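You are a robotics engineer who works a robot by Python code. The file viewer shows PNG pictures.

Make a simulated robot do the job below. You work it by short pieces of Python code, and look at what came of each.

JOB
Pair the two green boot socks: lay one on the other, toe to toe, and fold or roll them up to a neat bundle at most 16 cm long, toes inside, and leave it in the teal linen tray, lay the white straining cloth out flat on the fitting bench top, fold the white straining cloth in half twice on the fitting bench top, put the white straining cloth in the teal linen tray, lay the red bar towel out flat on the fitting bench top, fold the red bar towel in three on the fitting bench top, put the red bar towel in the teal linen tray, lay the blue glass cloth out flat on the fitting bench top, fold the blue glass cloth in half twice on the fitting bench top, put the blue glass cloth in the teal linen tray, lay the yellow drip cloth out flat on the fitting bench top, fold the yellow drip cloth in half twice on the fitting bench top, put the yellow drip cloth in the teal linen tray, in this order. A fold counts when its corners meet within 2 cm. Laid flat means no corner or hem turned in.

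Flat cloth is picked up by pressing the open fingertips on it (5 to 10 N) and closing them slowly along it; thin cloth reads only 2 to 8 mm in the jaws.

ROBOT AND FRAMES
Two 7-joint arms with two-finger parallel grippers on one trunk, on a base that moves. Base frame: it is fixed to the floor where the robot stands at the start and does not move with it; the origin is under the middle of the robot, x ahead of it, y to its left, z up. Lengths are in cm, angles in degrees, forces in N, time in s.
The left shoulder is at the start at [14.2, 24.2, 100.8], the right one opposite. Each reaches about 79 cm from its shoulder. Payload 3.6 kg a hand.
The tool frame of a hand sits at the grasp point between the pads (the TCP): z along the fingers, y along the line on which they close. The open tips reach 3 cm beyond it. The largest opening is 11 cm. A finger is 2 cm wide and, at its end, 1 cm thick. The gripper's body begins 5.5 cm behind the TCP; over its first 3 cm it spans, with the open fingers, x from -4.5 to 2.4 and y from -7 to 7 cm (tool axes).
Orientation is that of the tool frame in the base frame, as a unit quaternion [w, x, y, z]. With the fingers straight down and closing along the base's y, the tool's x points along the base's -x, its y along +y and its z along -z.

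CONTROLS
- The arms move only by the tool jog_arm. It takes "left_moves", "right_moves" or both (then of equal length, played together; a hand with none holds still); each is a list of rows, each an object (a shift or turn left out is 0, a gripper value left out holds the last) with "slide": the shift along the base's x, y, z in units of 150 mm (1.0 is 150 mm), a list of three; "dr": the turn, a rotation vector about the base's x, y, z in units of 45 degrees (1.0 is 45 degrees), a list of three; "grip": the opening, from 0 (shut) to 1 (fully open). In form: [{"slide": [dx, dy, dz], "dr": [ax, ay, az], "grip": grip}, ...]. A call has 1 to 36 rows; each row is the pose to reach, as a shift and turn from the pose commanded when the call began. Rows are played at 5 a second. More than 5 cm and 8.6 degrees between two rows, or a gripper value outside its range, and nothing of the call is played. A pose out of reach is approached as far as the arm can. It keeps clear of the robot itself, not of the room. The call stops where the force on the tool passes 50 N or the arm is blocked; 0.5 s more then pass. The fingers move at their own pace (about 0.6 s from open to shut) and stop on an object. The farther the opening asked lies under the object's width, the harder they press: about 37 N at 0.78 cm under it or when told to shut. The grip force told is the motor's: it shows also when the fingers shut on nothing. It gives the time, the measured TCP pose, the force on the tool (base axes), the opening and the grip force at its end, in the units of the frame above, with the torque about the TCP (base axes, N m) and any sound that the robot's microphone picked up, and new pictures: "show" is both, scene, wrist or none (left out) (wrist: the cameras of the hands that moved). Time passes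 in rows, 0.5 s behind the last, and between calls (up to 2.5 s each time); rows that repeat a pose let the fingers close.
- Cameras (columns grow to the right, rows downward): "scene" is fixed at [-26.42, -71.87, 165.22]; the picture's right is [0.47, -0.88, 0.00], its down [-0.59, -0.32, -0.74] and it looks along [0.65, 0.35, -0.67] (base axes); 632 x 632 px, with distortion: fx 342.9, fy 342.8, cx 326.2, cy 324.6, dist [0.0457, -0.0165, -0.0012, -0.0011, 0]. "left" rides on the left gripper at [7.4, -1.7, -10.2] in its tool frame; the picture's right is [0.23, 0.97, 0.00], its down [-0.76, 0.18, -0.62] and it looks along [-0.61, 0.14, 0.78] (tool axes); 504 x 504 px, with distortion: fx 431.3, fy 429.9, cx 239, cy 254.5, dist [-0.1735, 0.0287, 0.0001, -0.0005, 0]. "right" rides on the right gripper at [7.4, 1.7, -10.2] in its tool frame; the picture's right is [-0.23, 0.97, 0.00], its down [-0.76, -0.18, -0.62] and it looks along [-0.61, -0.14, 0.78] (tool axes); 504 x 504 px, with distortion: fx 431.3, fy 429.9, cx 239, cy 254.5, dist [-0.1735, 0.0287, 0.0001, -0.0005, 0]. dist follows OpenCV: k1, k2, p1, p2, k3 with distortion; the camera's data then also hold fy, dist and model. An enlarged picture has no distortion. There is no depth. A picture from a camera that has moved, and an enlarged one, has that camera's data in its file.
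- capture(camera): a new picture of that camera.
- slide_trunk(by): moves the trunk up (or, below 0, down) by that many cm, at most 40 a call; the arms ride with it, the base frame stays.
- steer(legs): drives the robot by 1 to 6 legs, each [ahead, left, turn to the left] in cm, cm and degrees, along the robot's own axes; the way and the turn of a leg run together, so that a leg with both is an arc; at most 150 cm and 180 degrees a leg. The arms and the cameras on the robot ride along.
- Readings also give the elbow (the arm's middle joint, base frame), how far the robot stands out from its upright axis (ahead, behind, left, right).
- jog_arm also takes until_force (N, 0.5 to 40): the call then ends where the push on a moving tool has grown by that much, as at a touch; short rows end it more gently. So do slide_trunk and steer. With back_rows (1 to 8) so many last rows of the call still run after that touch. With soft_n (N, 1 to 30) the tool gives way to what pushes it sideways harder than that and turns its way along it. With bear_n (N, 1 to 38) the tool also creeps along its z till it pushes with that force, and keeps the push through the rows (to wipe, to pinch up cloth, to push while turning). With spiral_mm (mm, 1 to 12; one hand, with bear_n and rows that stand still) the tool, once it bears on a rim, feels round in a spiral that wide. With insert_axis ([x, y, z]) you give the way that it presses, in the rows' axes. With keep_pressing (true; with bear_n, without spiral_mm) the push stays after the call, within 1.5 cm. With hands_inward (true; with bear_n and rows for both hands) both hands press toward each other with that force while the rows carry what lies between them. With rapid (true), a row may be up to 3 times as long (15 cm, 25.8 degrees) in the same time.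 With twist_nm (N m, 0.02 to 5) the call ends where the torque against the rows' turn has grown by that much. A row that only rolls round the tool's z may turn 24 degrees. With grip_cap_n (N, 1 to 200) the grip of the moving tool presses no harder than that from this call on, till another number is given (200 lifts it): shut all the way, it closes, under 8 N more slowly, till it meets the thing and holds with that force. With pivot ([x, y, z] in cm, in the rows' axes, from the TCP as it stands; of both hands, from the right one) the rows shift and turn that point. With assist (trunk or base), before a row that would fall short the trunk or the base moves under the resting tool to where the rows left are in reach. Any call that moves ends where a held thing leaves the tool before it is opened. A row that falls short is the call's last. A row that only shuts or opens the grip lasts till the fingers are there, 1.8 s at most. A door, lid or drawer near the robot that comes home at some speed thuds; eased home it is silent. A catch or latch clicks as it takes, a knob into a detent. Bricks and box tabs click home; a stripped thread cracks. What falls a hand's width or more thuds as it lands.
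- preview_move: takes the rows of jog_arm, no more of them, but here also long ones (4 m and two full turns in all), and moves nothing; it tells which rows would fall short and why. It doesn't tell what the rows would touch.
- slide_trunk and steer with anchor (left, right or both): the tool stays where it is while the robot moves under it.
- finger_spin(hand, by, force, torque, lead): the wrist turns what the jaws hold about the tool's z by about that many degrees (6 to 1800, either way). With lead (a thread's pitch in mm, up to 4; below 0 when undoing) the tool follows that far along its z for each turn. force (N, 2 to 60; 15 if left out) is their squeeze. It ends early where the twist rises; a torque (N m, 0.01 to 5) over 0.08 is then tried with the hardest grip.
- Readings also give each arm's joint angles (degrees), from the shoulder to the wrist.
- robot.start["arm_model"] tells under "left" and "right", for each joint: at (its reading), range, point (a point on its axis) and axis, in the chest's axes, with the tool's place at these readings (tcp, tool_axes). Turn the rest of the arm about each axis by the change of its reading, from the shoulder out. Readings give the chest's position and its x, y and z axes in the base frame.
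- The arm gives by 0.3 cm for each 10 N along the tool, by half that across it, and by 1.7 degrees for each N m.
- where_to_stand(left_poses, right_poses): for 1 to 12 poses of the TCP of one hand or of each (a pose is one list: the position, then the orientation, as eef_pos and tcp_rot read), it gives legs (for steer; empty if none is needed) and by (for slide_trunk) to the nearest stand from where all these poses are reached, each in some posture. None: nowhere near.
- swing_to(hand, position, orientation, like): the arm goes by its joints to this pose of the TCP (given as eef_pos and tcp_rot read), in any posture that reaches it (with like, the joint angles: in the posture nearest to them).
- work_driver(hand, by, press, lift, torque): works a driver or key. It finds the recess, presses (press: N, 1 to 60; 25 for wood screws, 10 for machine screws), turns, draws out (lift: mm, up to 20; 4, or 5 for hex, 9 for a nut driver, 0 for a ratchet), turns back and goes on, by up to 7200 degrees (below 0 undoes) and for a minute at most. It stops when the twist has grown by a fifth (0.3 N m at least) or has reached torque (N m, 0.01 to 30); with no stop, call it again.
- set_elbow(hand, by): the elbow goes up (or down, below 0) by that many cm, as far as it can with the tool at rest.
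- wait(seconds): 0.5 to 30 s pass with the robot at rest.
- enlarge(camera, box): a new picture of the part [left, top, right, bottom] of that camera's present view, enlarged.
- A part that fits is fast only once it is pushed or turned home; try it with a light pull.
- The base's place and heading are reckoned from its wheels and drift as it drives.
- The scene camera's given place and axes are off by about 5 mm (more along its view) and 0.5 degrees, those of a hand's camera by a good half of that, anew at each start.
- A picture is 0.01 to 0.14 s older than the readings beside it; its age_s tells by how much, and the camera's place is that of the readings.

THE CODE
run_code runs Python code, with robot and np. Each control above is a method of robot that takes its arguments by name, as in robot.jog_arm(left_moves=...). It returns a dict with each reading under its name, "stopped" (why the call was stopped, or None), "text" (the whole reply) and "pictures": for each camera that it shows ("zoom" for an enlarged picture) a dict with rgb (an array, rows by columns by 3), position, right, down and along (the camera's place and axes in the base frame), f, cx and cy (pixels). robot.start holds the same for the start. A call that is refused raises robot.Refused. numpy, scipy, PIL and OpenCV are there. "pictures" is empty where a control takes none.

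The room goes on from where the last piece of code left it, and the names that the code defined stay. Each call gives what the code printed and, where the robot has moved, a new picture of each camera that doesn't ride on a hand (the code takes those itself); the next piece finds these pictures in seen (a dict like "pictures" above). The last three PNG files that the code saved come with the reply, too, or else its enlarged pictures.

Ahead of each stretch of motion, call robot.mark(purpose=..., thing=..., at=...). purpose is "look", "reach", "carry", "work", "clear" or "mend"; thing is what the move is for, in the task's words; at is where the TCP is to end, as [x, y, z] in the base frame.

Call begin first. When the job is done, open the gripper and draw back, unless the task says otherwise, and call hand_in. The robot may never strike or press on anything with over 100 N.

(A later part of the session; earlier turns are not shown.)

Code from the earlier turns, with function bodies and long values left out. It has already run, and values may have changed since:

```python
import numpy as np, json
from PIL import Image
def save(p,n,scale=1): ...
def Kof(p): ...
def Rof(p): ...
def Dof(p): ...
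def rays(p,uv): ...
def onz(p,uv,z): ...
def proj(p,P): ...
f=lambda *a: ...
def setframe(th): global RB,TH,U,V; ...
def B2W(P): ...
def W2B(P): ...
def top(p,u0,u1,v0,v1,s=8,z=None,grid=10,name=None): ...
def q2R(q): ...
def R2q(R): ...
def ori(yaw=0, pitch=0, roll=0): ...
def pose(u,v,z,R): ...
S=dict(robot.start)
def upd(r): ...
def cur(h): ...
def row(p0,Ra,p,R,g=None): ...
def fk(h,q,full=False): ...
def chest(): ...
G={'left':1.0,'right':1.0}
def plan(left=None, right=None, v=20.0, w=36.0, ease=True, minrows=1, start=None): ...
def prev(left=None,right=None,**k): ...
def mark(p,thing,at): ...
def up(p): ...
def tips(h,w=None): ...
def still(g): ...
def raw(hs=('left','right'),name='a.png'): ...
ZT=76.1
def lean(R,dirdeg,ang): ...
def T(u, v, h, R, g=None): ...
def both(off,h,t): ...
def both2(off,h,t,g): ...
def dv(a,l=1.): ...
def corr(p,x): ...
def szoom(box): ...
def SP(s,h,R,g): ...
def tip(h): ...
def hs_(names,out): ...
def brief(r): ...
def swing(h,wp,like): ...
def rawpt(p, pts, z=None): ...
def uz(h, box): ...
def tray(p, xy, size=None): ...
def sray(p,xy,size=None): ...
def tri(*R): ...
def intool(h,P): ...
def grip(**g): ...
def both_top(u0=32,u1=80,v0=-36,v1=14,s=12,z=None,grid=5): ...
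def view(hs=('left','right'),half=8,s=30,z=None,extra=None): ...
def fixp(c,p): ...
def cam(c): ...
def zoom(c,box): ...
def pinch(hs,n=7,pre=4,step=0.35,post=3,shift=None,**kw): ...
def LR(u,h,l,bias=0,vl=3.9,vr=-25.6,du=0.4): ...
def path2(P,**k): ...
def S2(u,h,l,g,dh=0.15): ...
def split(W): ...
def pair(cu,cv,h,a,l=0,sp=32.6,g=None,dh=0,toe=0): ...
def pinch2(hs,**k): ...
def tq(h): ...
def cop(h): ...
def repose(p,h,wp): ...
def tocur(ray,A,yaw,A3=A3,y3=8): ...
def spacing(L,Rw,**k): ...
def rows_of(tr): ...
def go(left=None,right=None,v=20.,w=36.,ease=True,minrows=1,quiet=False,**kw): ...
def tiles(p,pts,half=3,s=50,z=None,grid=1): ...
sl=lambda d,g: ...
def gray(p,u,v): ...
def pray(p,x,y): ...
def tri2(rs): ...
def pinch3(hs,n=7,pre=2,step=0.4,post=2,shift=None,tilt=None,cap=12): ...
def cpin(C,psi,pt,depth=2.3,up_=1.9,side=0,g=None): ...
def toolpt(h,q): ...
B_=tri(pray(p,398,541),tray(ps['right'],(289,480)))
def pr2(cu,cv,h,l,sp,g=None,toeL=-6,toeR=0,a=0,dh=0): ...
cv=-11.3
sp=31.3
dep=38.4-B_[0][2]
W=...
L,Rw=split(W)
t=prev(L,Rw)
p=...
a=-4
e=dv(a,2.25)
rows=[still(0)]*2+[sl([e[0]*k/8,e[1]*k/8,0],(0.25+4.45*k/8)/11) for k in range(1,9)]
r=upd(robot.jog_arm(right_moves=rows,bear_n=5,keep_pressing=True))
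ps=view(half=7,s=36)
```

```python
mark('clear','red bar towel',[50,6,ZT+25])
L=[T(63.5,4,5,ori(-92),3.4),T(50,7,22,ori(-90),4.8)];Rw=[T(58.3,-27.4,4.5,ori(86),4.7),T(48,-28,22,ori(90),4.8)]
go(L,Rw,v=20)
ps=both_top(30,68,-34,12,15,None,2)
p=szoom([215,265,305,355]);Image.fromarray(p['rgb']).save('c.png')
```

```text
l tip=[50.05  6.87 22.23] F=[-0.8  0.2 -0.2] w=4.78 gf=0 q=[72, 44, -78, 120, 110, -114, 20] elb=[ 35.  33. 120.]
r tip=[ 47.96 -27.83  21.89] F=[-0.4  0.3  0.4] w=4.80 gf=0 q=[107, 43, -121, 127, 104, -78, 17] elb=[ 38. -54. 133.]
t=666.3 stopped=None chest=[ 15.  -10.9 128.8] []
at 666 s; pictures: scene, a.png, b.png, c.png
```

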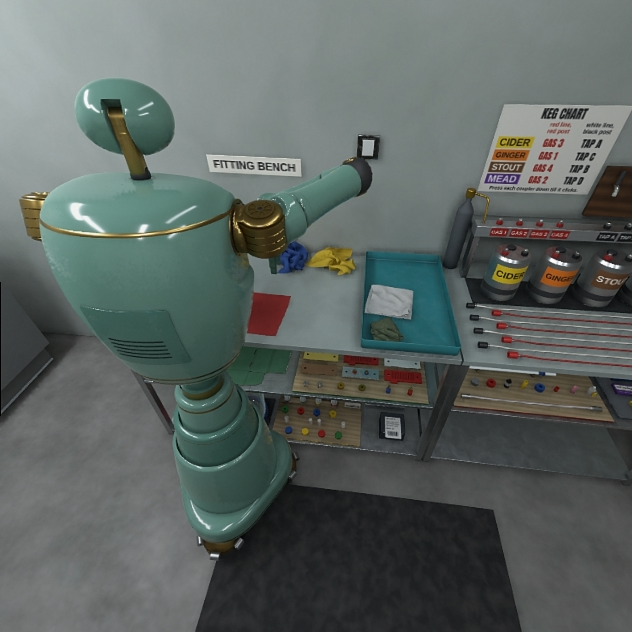

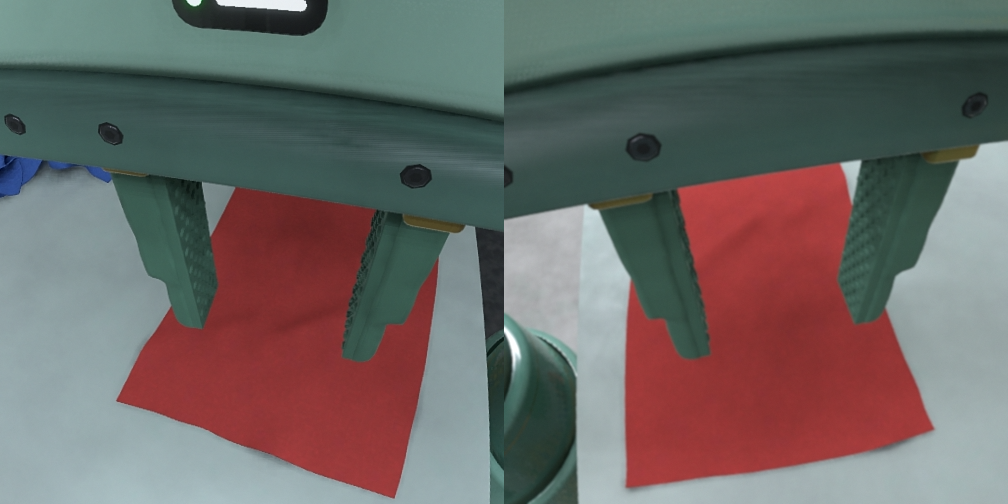

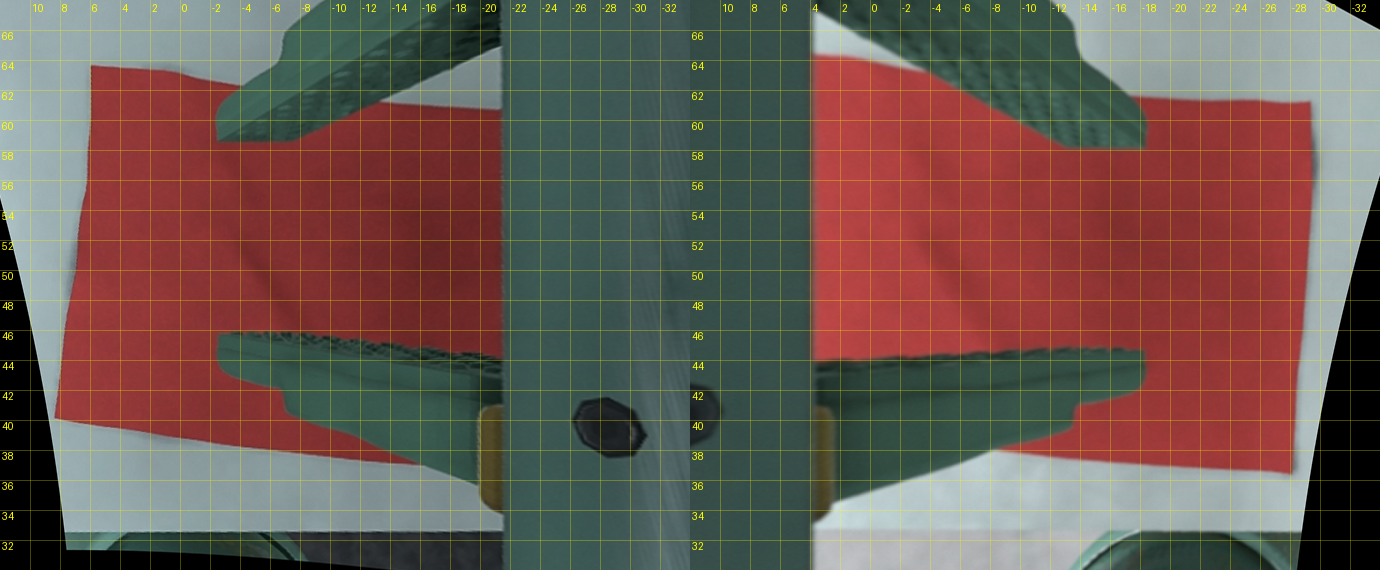

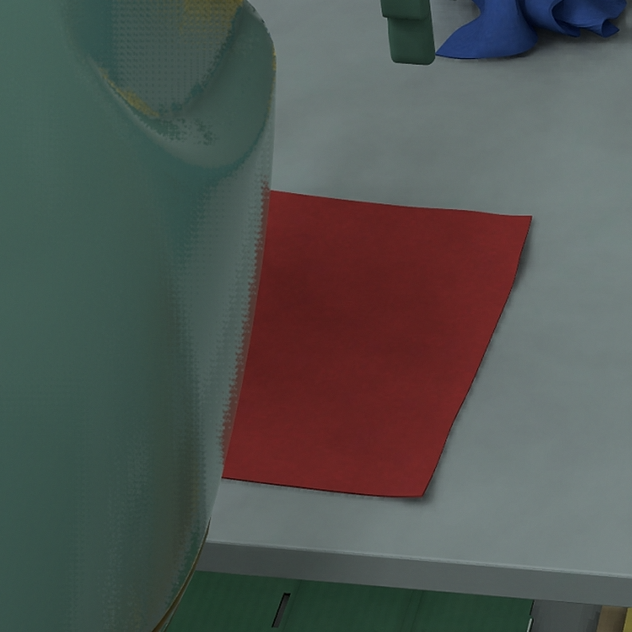

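```python
mark('reach','red bar towel',[38.8,-16.5,ZT+3.8])
W=[pair(49,-14,14,42,0,29,4.8,toe=1),pair(49.2,-16.9,5,82,0,21.5,4.8,toe=2),pair(49.2,-17.0,0.8,87.3,0,20.9,4.8,toe=2)]
L,Rw=split(W)
t=prev(L,Rw)
if 'every' in t:
    go(L,Rw,v=20,w=42)
    ps=view(half=5,s=50)
```

```text
14 rows: every row is in reach
l tip=[ 38.98 -16.4    0.46] F=[0.3 0.2 0.1] w=4.78 gf=0 q=[47, 2, -97, 88, 70, -99, 119] elb=[ 33.  12. 105.]
r tip=[ 59.63 -17.44   0.65] F=[0.2 0.3 0.6] w=4.80 gf=0 q=[70, 10, -107, 60, 98, -71, -100] elb=[ 42. -37. 115.]
t=670.0 stopped=None chest=[ 15.1 -10.9 128.6] []
at 670 s; pictures: scene, t.png, a.png, b.png
```

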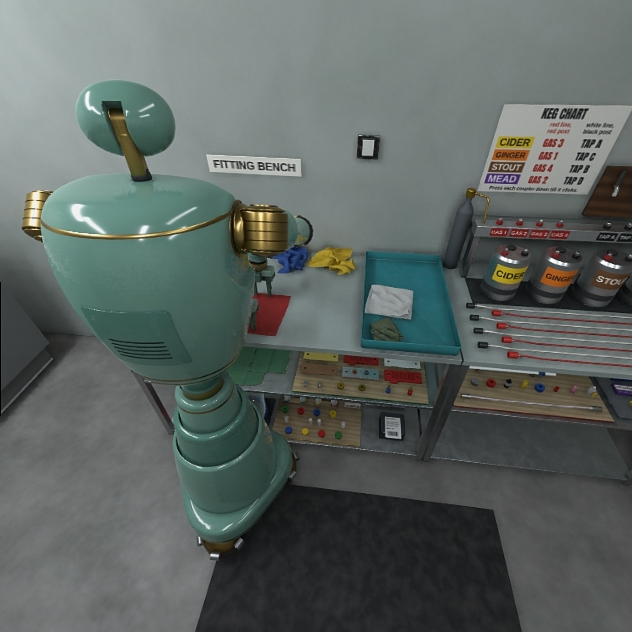

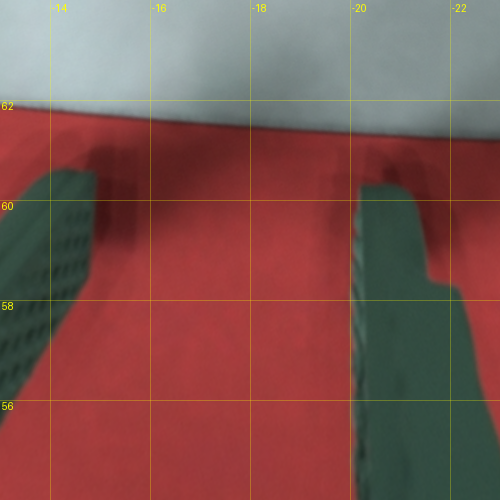

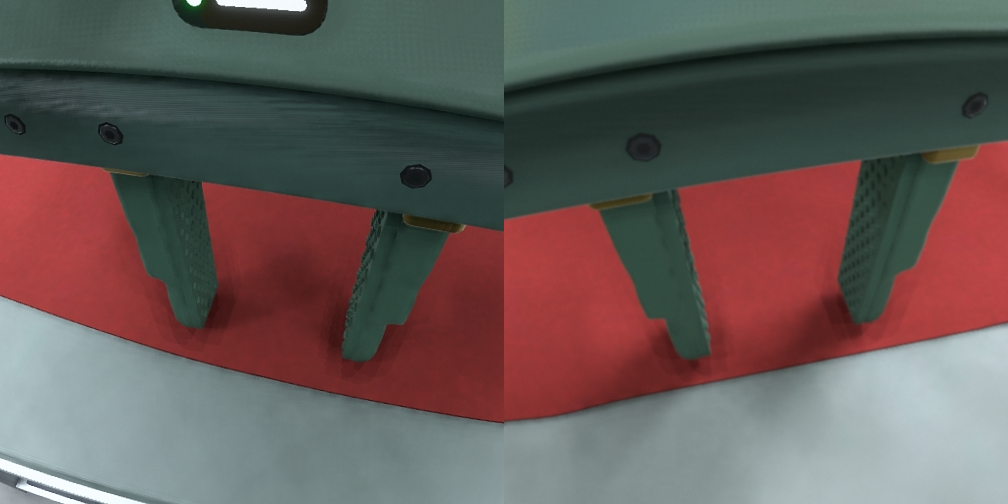

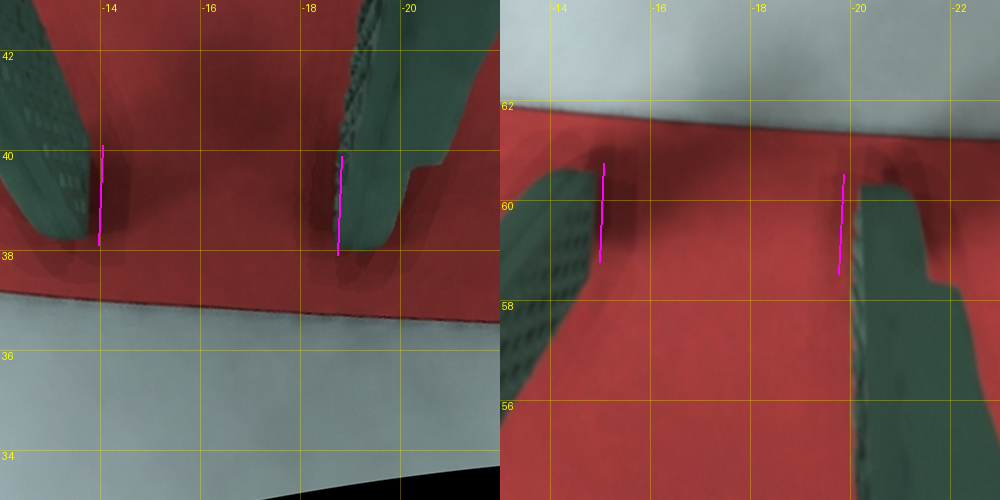

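```python
mark('work','red bar towel',[38.8,-16.5,ZT+3])
r=upd(robot.jog_arm(left_moves=[still(G['left'])]*4,right_moves=[still(G['right'])]*4,bear_n=7));print(cop('left'),cop('right'),tip('left'),tip('right'))
cl,cr=cop('left')[0],cop('right')[0]
# +y of the left hand and -y of the right hand both point to the left here
r=pinch3(['left','right'],n=7,pre=1,step=0.45,tilt={'left':(87,np.clip(cl*0.22,-.6,.6)),'right':(87,np.clip(-cr*0.22,-.6,.6))},cap=12)
ps=view(half=8,s=30)
p=szoom([215,265,305,355]);top(p,33,65,-32,-10,s=20,grid=2,name='c.png')
```

```text
(-0.07, 7.9) (-0.67, 6.8) [ 39.09 -16.37   0.13] [ 59.8  -17.44   0.13]
l tip=[ 39.04 -16.38   0.13] F=[ 1.9 -0.7  6.2] w=0.26 gf=13 q=[47, 1, -97, 87, 69, -99, 118] elb=[ 34.  11. 105.]
r tip=[ 60.07 -17.77   0.14] F=[-0.9  1.   5.2] w=0.27 gf=12 q=[69, 10, -105, 57, 98, -71, -102] elb=[ 42. -37. 114.]
t=690.2 stopped=None chest=[ 15.1 -10.9 128.5] ['left_mean force: [2.11, 0.84, 6.96]', 'right_mean force: [-1.28, -0.05, 6.52]']
at 690 s; pictures: scene, a.png, b.png, c.png
```

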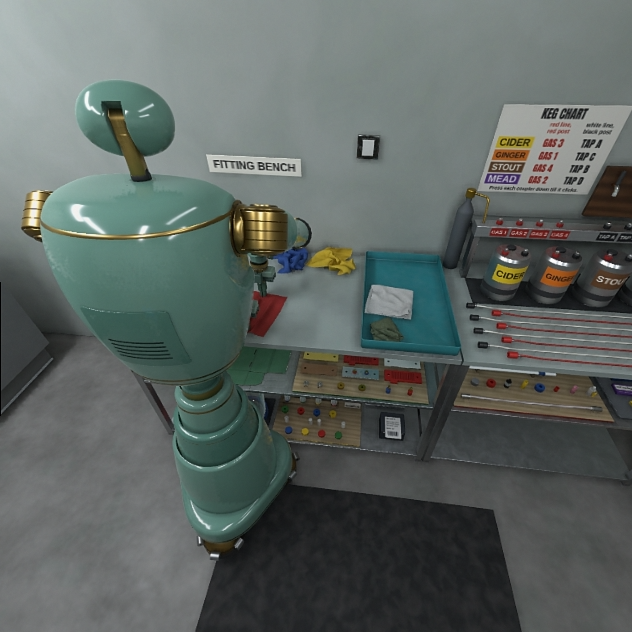

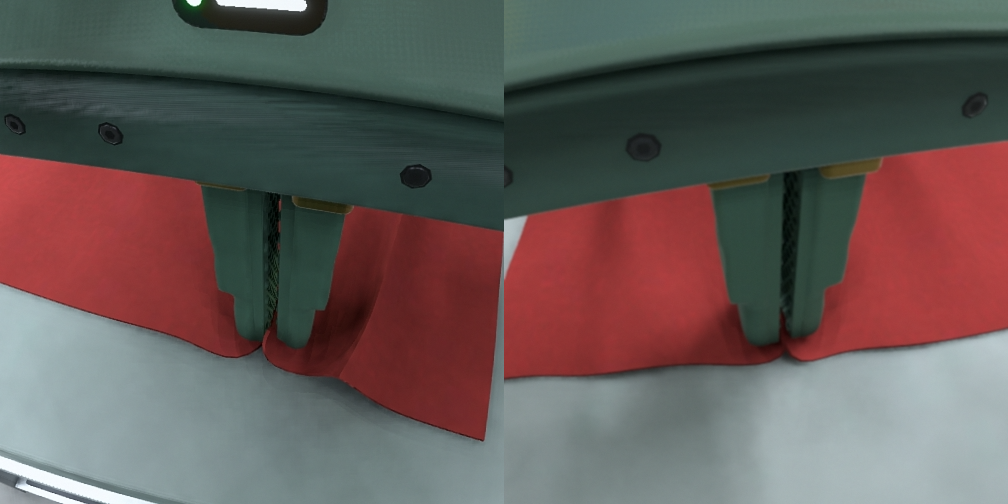

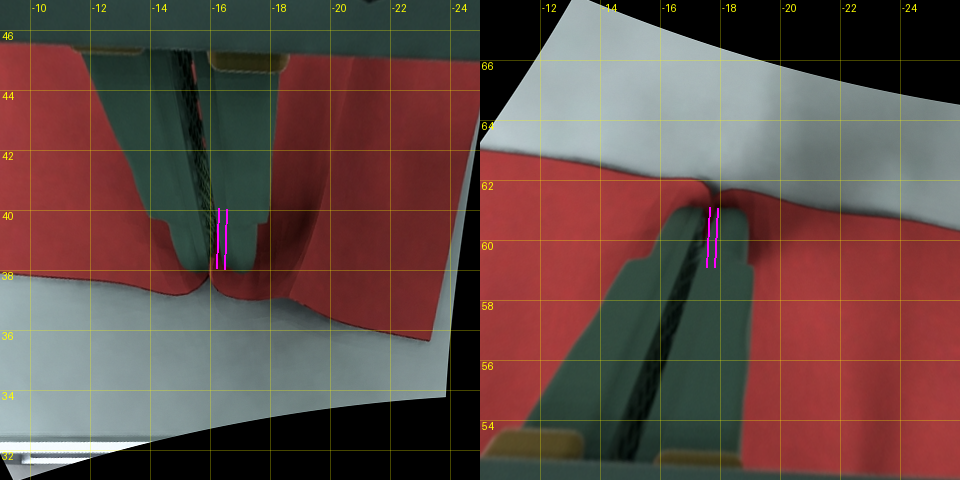

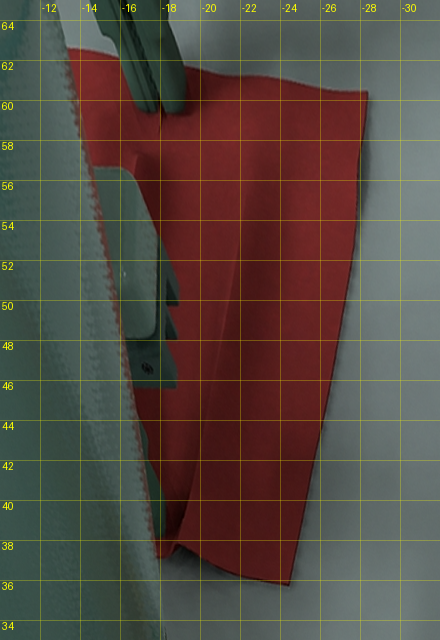

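```python
cv=-12;sp=20.8
mark('work','red bar towel',[52,-1.6,ZT+15])
W=[pair(49.4,-15.5,8,87,0,sp,0,toe=2),pair(48,-13,20,72,0,sp,0,toe=2),pair(43,cv,24.5,36,-2,sp,toe=2),pair(35.5,cv,24,8,-10,sp,toe=2),pair(30.2,cv,20.5,0,-17,sp,toe=2),pair(29.8,cv,16,0,-16,sp,toe=2),pair(40,cv,13.5,0,-10,sp,toe=2),pair(52,cv,11.8,0,-3,sp,toe=2)]
L,Rw=split(W)
t=prev(L,Rw)
if 'every' in t:
    go(L,Rw,v=15,w=34)
    ps={h:cam(h) for h in('left','right')}
    Image.fromarray(np.hstack([up(ps[h]) for h in ps])).save('a.png')
    for h,n in(('left','/tmp/t1.png'),('right','/tmp/t2.png')):top(ps[h],34,58,-28,4,s=20,grid=2,name=n)
    hs_(['/tmp/t1.png','/tmp/t2.png'],'b.png')
    p=szoom([215,265,305,355]);Image.fromarray(p['rgb']).save('c.png')
```

```text
26 rows: left hand would fall short: row 6, 7, 8, 9, 10, 11, 12, 13, 14, 15, 16, 17, 18, 19, 20 (row 6: the arm would meet the robot's body; short by 3.8 cm and 5.0 degrees; another posture of the arm reaches the last pose; with assist the robot looks for a place from which the rows are in reach)
at 690 s; pictures: scene
```

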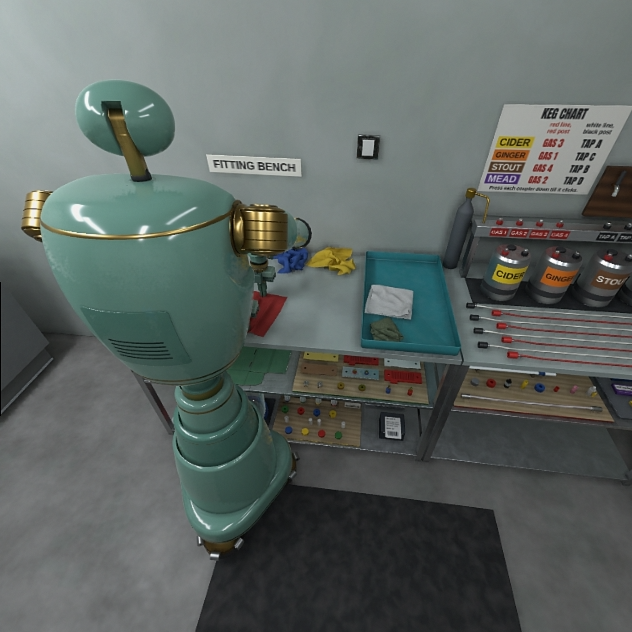

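```python
W=[pair(52,-15.5,8,86,0,sp,0,toe=2),pair(54,-13,19,68,0,sp,0,toe=2),pair(51,cv,24.5,30,-2,sp,toe=2),pair(39,cv,24.5,2,-9,sp,toe=2),pair(31,cv,21,0,-18,sp,toe=2),pair(30,cv,16,0,-17,sp,toe=2),pair(40,cv,13.5,0,-10,sp,toe=2),pair(52,cv,11.8,0,-3,sp,toe=2)]
L,Rw=split(W)
t=prev(L,Rw)
if 'every' in t:
    go(L,Rw,v=15,w=34)
    ps={h:cam(h) for h in('left','right')}
    Image.fromarray(np.hstack([up(ps[h]) for h in ps])).save('a.png')
    for h,n in(('left','/tmp/t1.png'),('right','/tmp/t2.png')):top(ps[h],34,58,-28,4,s=20,grid=2,name=n)
    hs_(['/tmp/t1.png','/tmp/t2.png'],'b.png')
    p=szoom([215,265,305,355]);Image.fromarray(p['rgb']).save('c.png')
```

```text
26 rows: every row is in reach
l tip=[51.74 -1.5  11.69] F=[-0.3 -0.7 -0.5] w=0.26 gf=13 q=[52, 24, -68, 99, 94, -118, 13] elb=[ 35.  24. 109.]
r tip=[ 51.26 -22.    11.35] F=[ 0.5 -0.3  0.8] w=0.23 gf=12 q=[91, 28, -120, 104, 100, -69, 10] elb=[ 43. -47. 125.]
t=697.8 stopped=None chest=[ 15.1 -10.9 128.5] []
at 698 s; pictures: scene, t2.png, b.png, c.png
```

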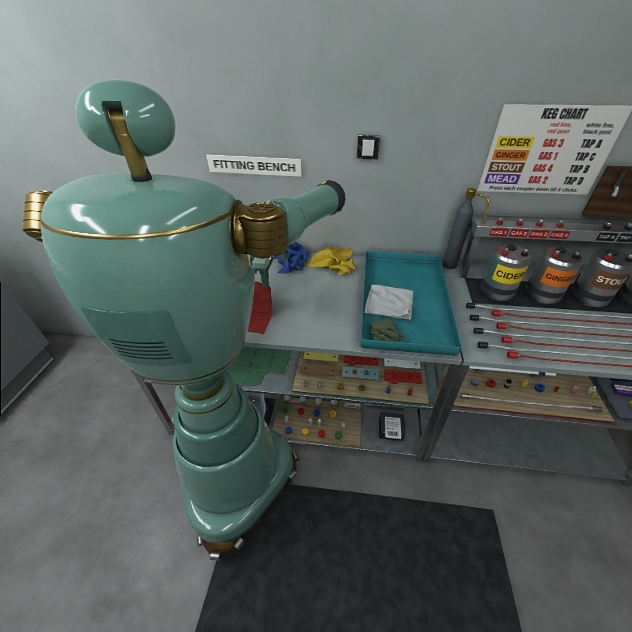

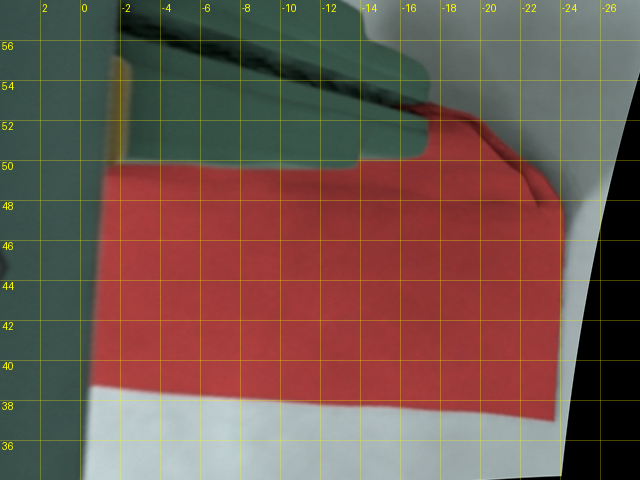

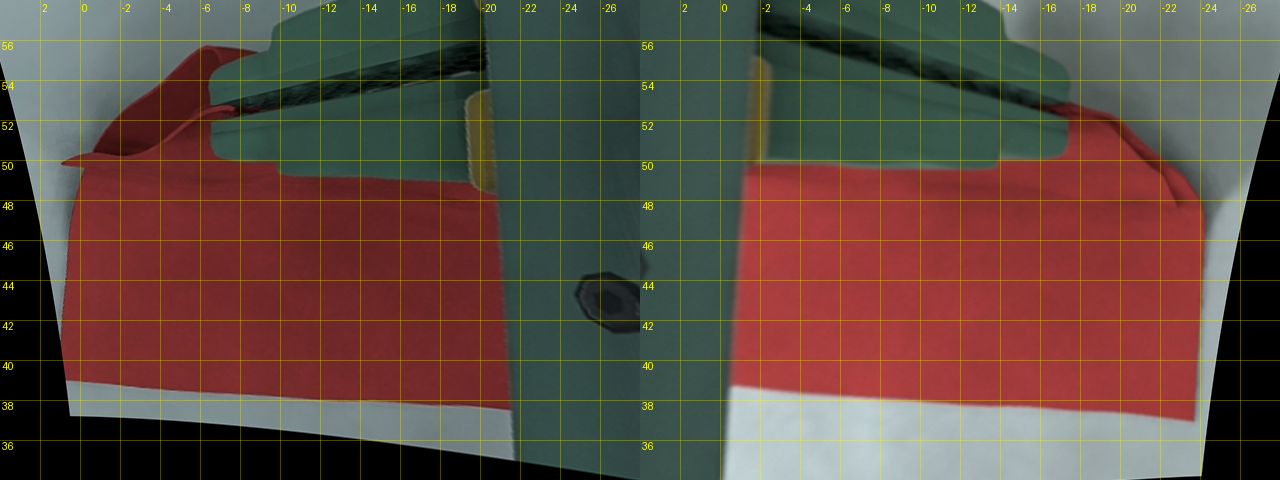

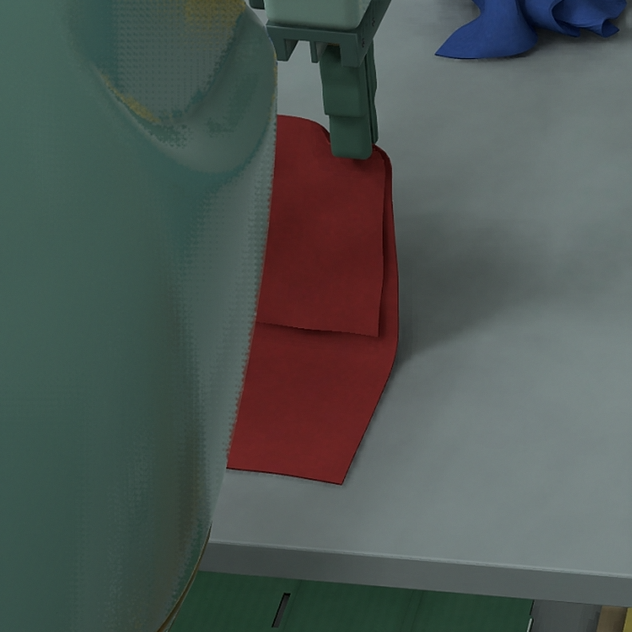

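```python
cv=-11.7;sp=20.7
mark('work','red bar towel',[41.2,-1.3,ZT+4])
W=[pair(50.4,cv,9.6,-2,1,sp,0,toe=2),pair(47,cv,8.7,-3.5,8,sp,toe=2),pair(43.8,cv,6.6,-4.5,15,sp,toe=2),pair(41.5,cv,3.8,-4.8,20,sp,toe=2),pair(40.4,cv,1.4,-4.8,22,sp,toe=2)]
L,Rw=split(W)
t=prev(L,Rw)
if 'every' in t:
    go(L,Rw,v=8,w=25)
    ps={h:cam(h) for h in('left','right')}
    Image.fromarray(np.hstack([up(ps[h]) for h in ps])).save('a.png')
    for h,n in(('left','/tmp/t1.png'),('right','/tmp/t2.png')):top(ps[h],34,54,*((-10,5) if h=='left' else (-27,-12)),s=34,grid=1,name=n)
    hs_(['/tmp/t1.png','/tmp/t2.png'],'b.png')
    p=szoom([225,290,285,350]);Image.fromarray(p['rgb']).save('c.png')
```

```text
6 rows: every row is in reach
l tip=[41.24 -1.43  1.17] F=[ 0.1 -0.7 -1.1] w=0.26 gf=13 q=[25, 32, -79, 115, 31, -93, 13] elb=[ 22.  28. 102.]
r tip=[ 40.04 -21.97   1.4 ] F=[-0.4  0.7  1.3] w=0.25 gf=12 q=[63, 26, -127, 119, 42, -93, 65] elb=[ 38. -46. 112.]
t=701.3 stopped=None chest=[ 15.1 -10.8 128.6] []
at 701 s; pictures: scene, t2.png, b.png, c.png
```

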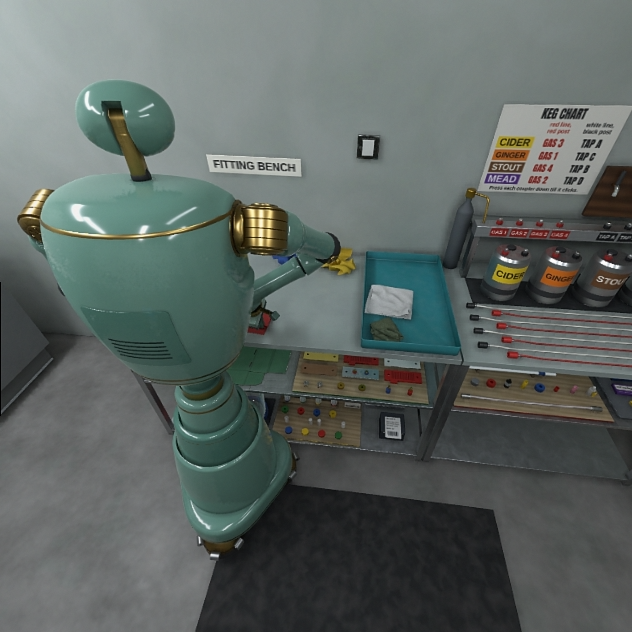

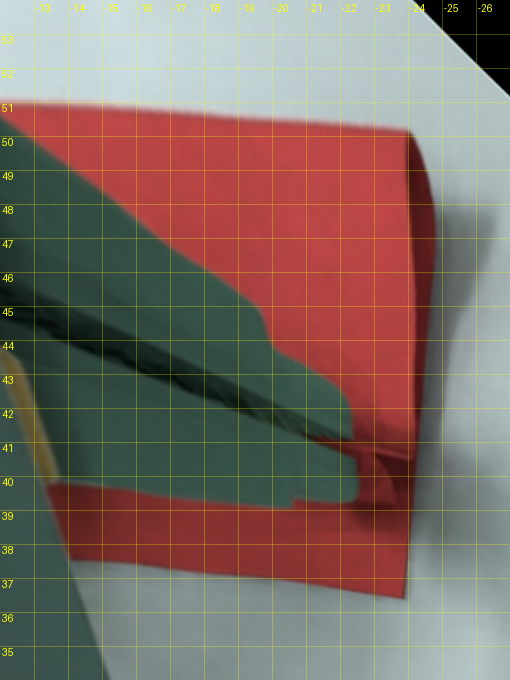

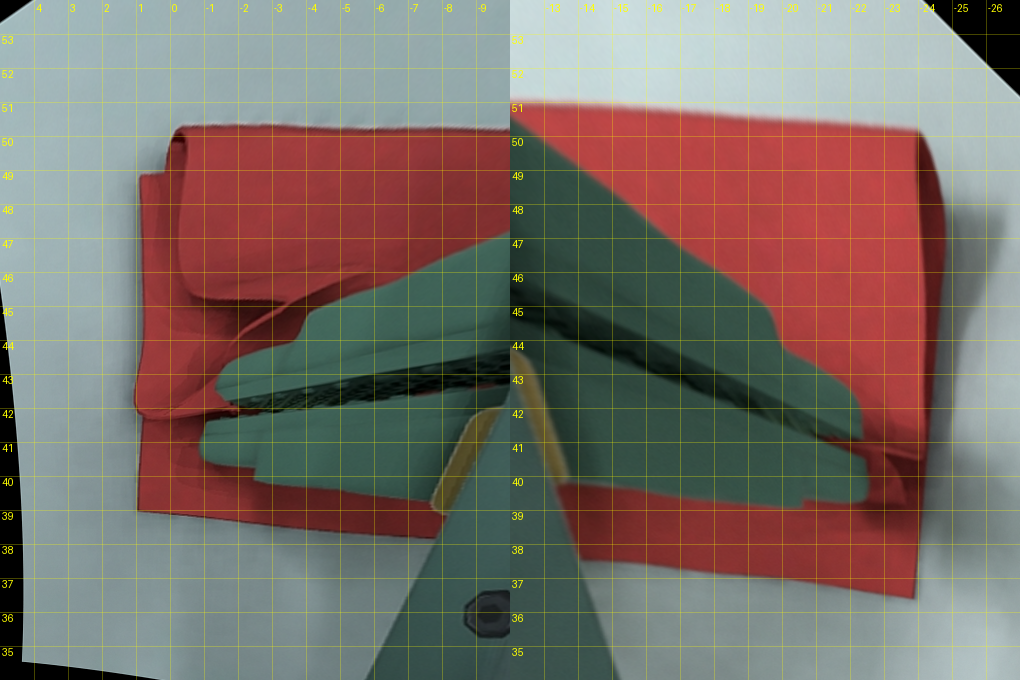

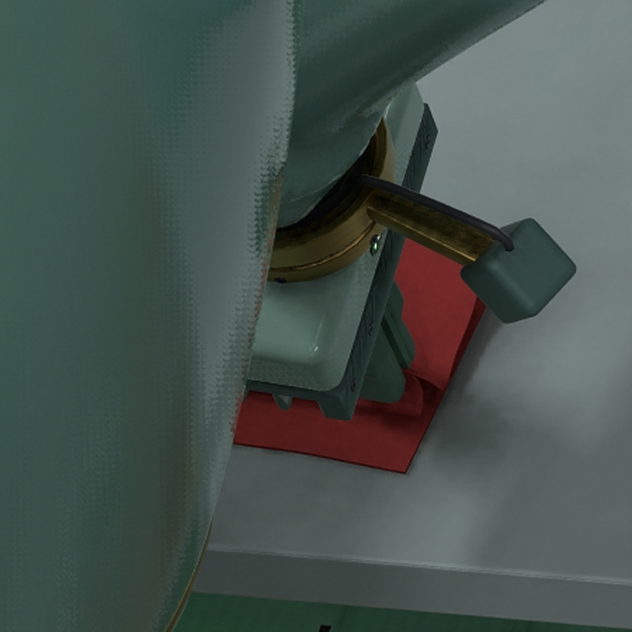

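```python
Image.fromarray(np.hstack([np.clip(up(ps[h])*1.3,0,255).astype('u1') for h in ps])).save('a.png')
zl=uz('left',[0,190,340,450]);zr=uz('right',[220,200,504,450])
Image.fromarray(np.clip(up(zl)*1.5,0,255).astype('u1')).save('b.png');Image.fromarray(np.clip(up(zr)*1.5,0,255).astype('u1')).save('c.png')
```

```text
at 701 s; pictures: a.png, b.png, c.png
```

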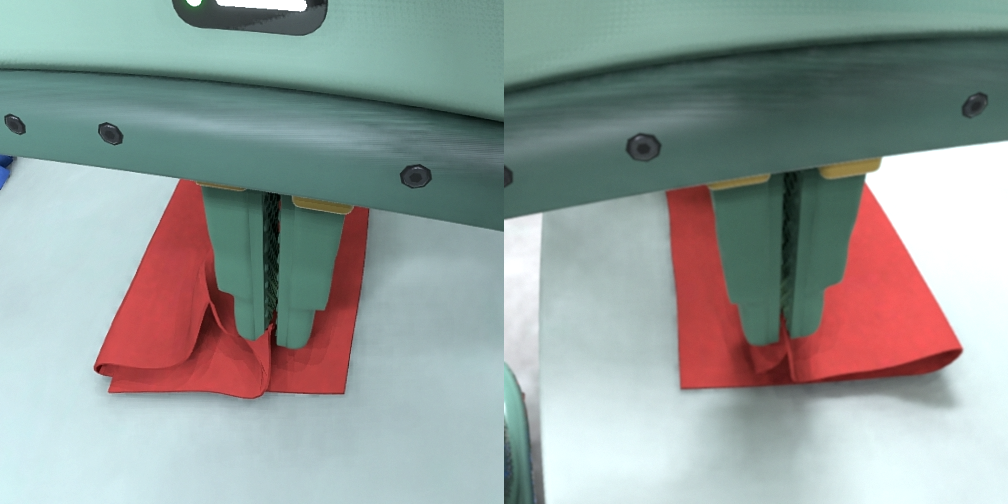

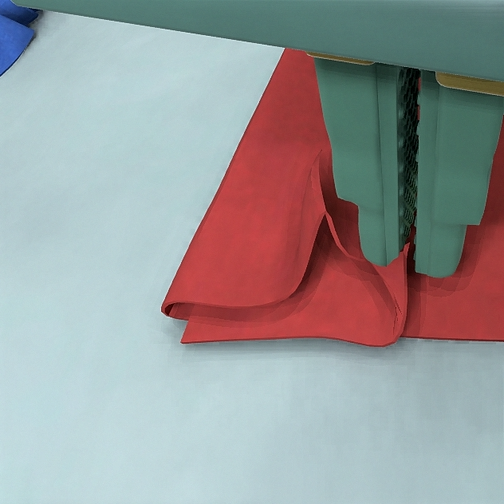

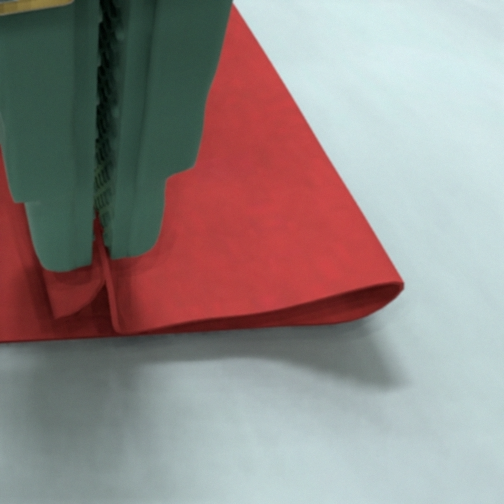

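```python
mark('mend','red bar towel',[50,-1.3,ZT+16])
W=[pair(40.6,cv,4.5,-4.8,20,sp,0,toe=2),pair(43,cv,9,-4.8,16,sp,toe=2),pair(48.6,cv,12.5,-4.8,12,sp,toe=2)]
L,Rw=split(W)
go(L,Rw,v=9,w=25)
ps={h:cam(h) for h in('left','right')}
zl=uz('left',[130,250,430,504]);zr=uz('right',[100,250,400,504])
Image.fromarray(np.hstack([np.clip(up(z)*1.4,0,255).astype('u1') for z in (zl,zr)])).save('a.png')
for h,n in(('left','/tmp/t1.png'),('right','/tmp/t2.png')):top(ps[h],34,56,*((-10,5) if h=='left' else (-27,-12)),s=30,grid=1,name=n)
hs_(['/tmp/t1.png','/tmp/t2.png'],'b.png')
p=szoom([215,265,305,355]);Image.fromarray(p['rgb']).save('c.png')
```

```text
l tip=[49.39 -1.45 12.43] F=[-0.7 -1.1 -0.3] w=0.26 gf=12 q=[42, 28, -67, 117, 74, -117, 14] elb=[ 31.  26. 106.]
r tip=[ 47.65 -22.02  12.65] F=[ 0.7  1.2 -0.2] w=0.24 gf=12 q=[85, 33, -117, 124, 74, -84, 43] elb=[ 41. -49. 123.]
t=704.8 stopped=None chest=[ 15.1 -10.9 128.6] []
at 705 s; pictures: scene, t2.png, b.png, c.png
```

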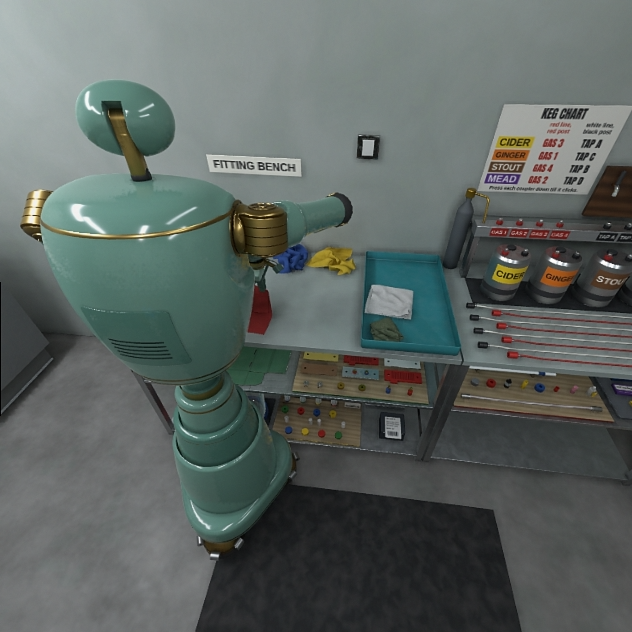

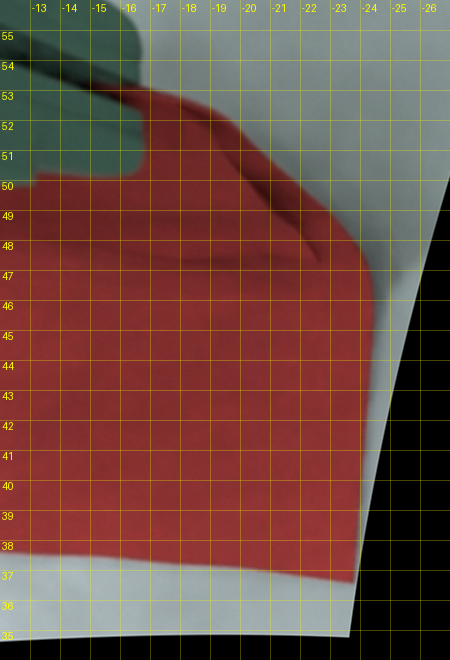

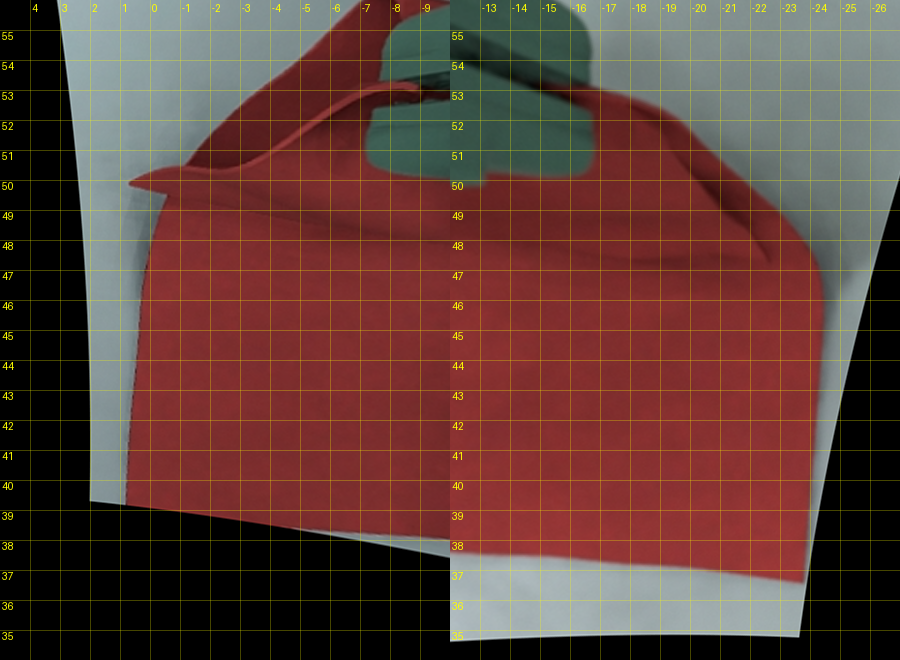

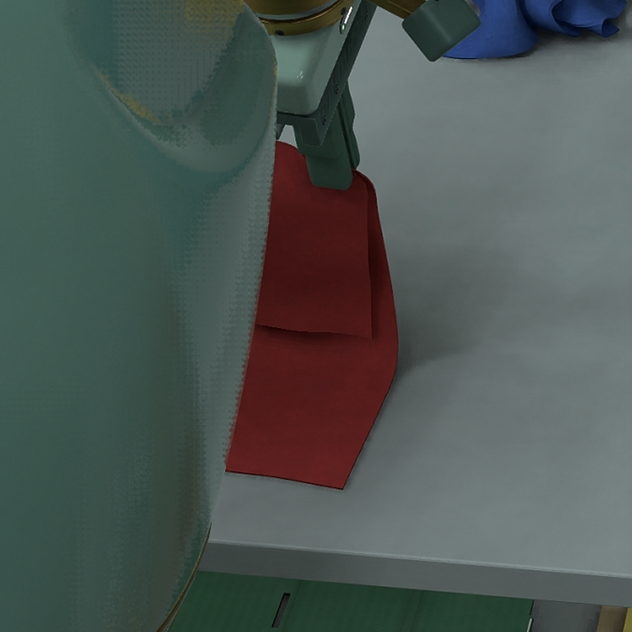

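```python
o3=W2B(onz(p,np.array([[343.,488.]]),ZT))[0];off=np.array([36.55,-23.8,ZT])-o3;off[2]=0;print(off)
def pray2(p,x,y):
    o,d=pray(p,x,y);return o+off,d
print(tri(gray(ps['right'],47.3,-22.6),pray2(p,372,337)))
Image.fromarray(np.hstack([np.clip(up(z)*1.4,0,255).astype('u1') for z in (zl,zr)])).save('a.png')
```

```text
[-0.42  0.6   0.  ]
(array([ 46.98, -22.98,   1.55]), [0.05, 0.05])
at 705 s; pictures: a.png
```

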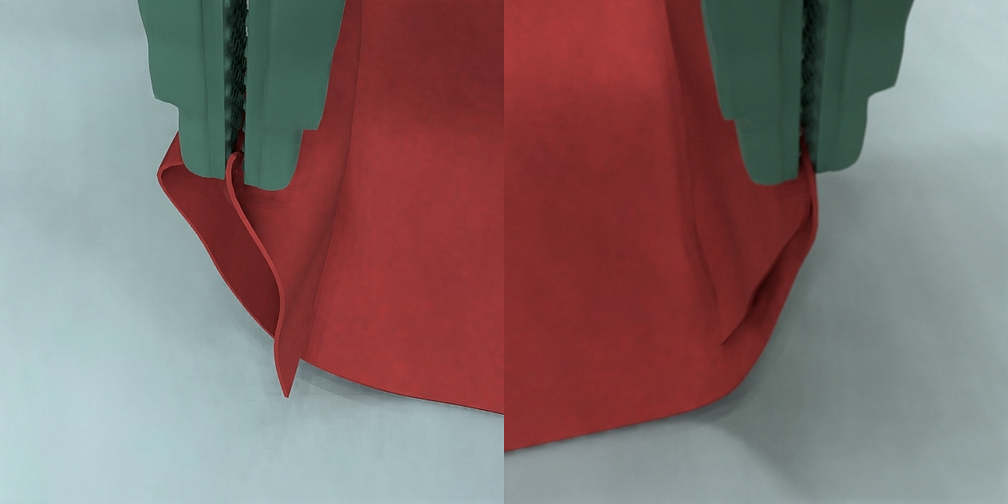

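```python
mark('mend','red bar towel',[62,-2,ZT+4])
r=upd(robot.slide_trunk(by=-12,anchor='both'));brief(r)
W=[pair(53,cv,9.5,-6,0,sp,0,toe=2),pair(58,cv-0.3,5,-8,-8,sp,toe=2),pair(61,cv-0.5,1.3,-9,-12,sp,toe=2)]
L,Rw=split(W)
W2=[pair(62.2,cv-0.6,1.4,-9,-6,sp,3,toe=2),pair(62.5,cv-0.6,6,-7,0,sp,3.6,toe=2),pair(52,cv,16,0,0,sp+6,4,toe=2)]
L2,R2=split(W+W2);t=prev(L2,R2)
if 'every' in t:
    go(L,Rw,v=11,quiet=True)
    L2,R2=split(W2[:1]);go(L2,R2,v=3,minrows=3,quiet=True)
    L2,R2=split(W2[1:]);go(L2,R2,v=18)
    ps=both_top(32,68,-28,6,20,None,2)
```

```text
l tip=[49.36 -1.47 12.43] F=[ 0.4 -0.9  0.5] w=0.26 gf=12 q=[68, 30, -71, 132, 107, -135, 43] elb=[ 40.  27. 102.]
r tip=[ 47.57 -22.33  12.66] F=[0.5 0.4 0.2] w=0.24 gf=12 q=[108, 35, -112, 140, 95, -92, 52] elb=[ 44. -50. 119.]
t=707.5 stopped=None chest=[ 18.  -10.9 116.8] []
12 rows: every row is in reach
l tip=[51.87  1.87 16.22] F=[ 0.6 -0.2  0.2] w=3.94 gf=0 q=[79, 34, -68, 122, 127, -133, 39] elb=[ 41.  30. 107.]
r tip=[ 51.96 -25.2   16.18] F=[ 0.2 -0.9  0.8] w=3.96 gf=0 q=[112, 43, -105, 126, 119, -92, 20] elb=[ 42. -54. 121.]
t=714.9 stopped=None chest=[ 18.  -10.9 116.5] []
at 715 s; pictures: scene, t2.png, a.png, b.png
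```

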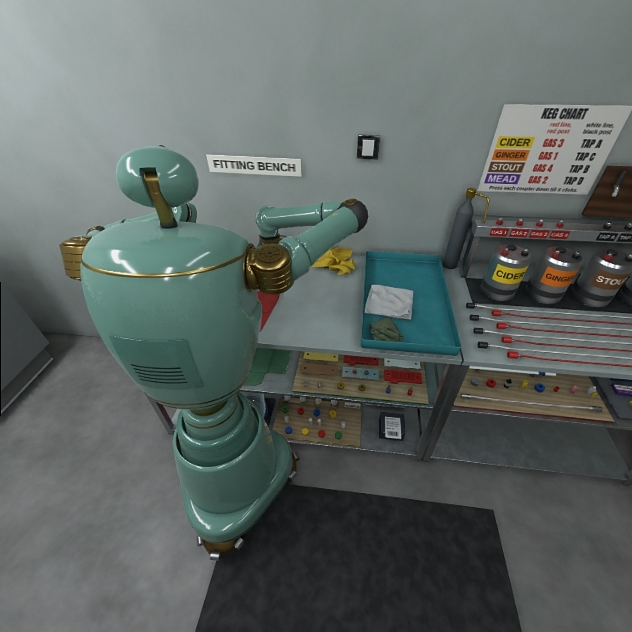

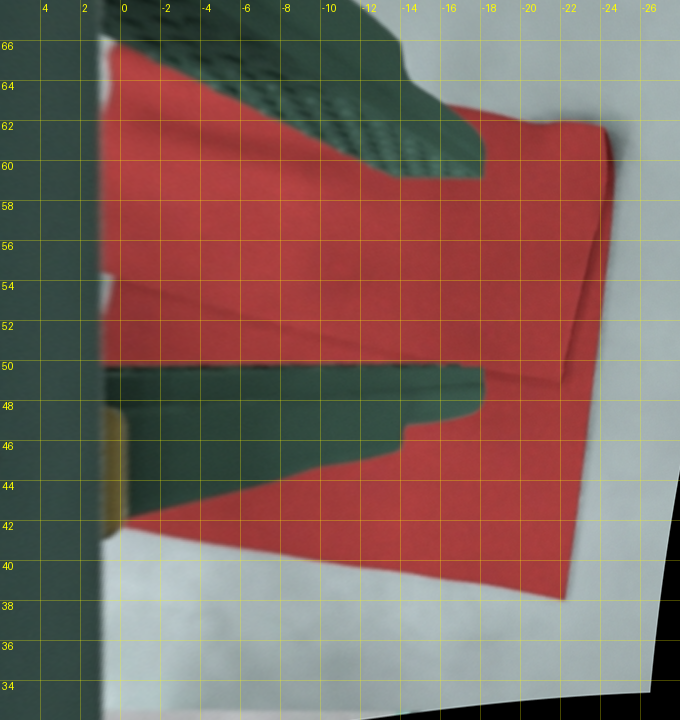

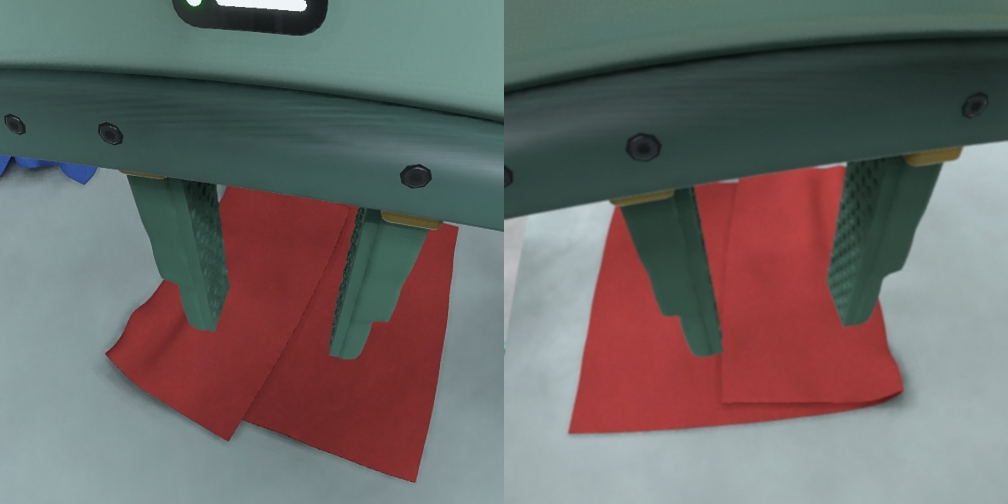

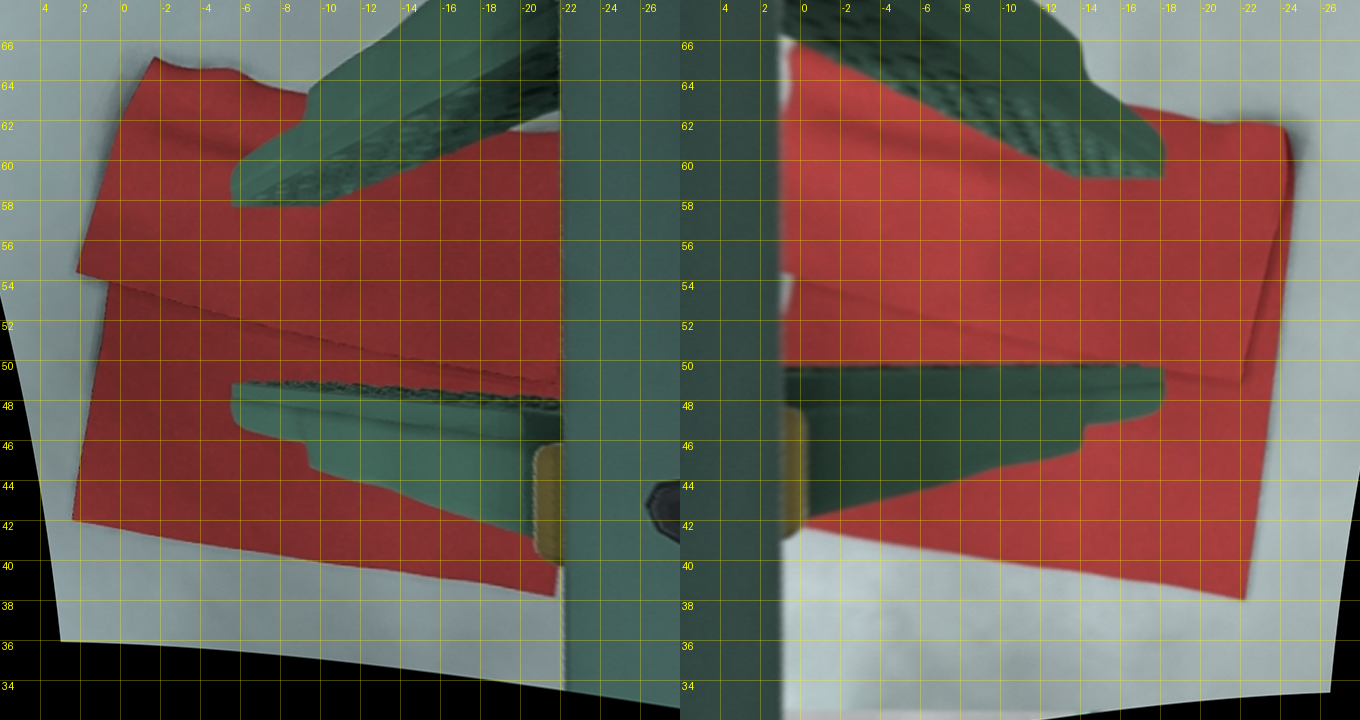

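```python
mark('mend','red bar towel',[51,-20.8,ZT+3.2])
Rl=lean(ori(84),-6,1.4)
go(None,[T(51.2,-21.5,5,Rl,6.5),T(51,-20.8,0.35,Rl,7.0)],v=16,quiet=True)
g=G['right']
r=upd(robot.jog_arm(right_moves=[still(g)]*4,bear_n=6));brief(r);print(cop('right'))
pr=cam('right');top(pr,42,64,-27,-14,s=34,grid=1,name='b.png')
```

```text
l tip=[51.85  1.91 16.21] F=[-0.9 -0.1  0.2] w=3.94 gf=0 q=[79, 34, -68, 122, 127, -133, 39] elb=[ 41.  29. 107.]
r tip=[ 51.09 -20.67   0.07] F=[-0.6  1.7  6.2] w=6.92 gf=0 q=[90, 30, -112, 114, 91, -82, 31] elb=[ 45. -47. 110.]
t=717.9 stopped=None chest=[ 18.  -10.8 116.6] ['left_mean force: [0.12, 0.19, 0.13]', 'right_mean force: [0.22, 0.4, 4.19]']
(2.32, 6.2)
at 718 s; pictures: scene, b.png
```

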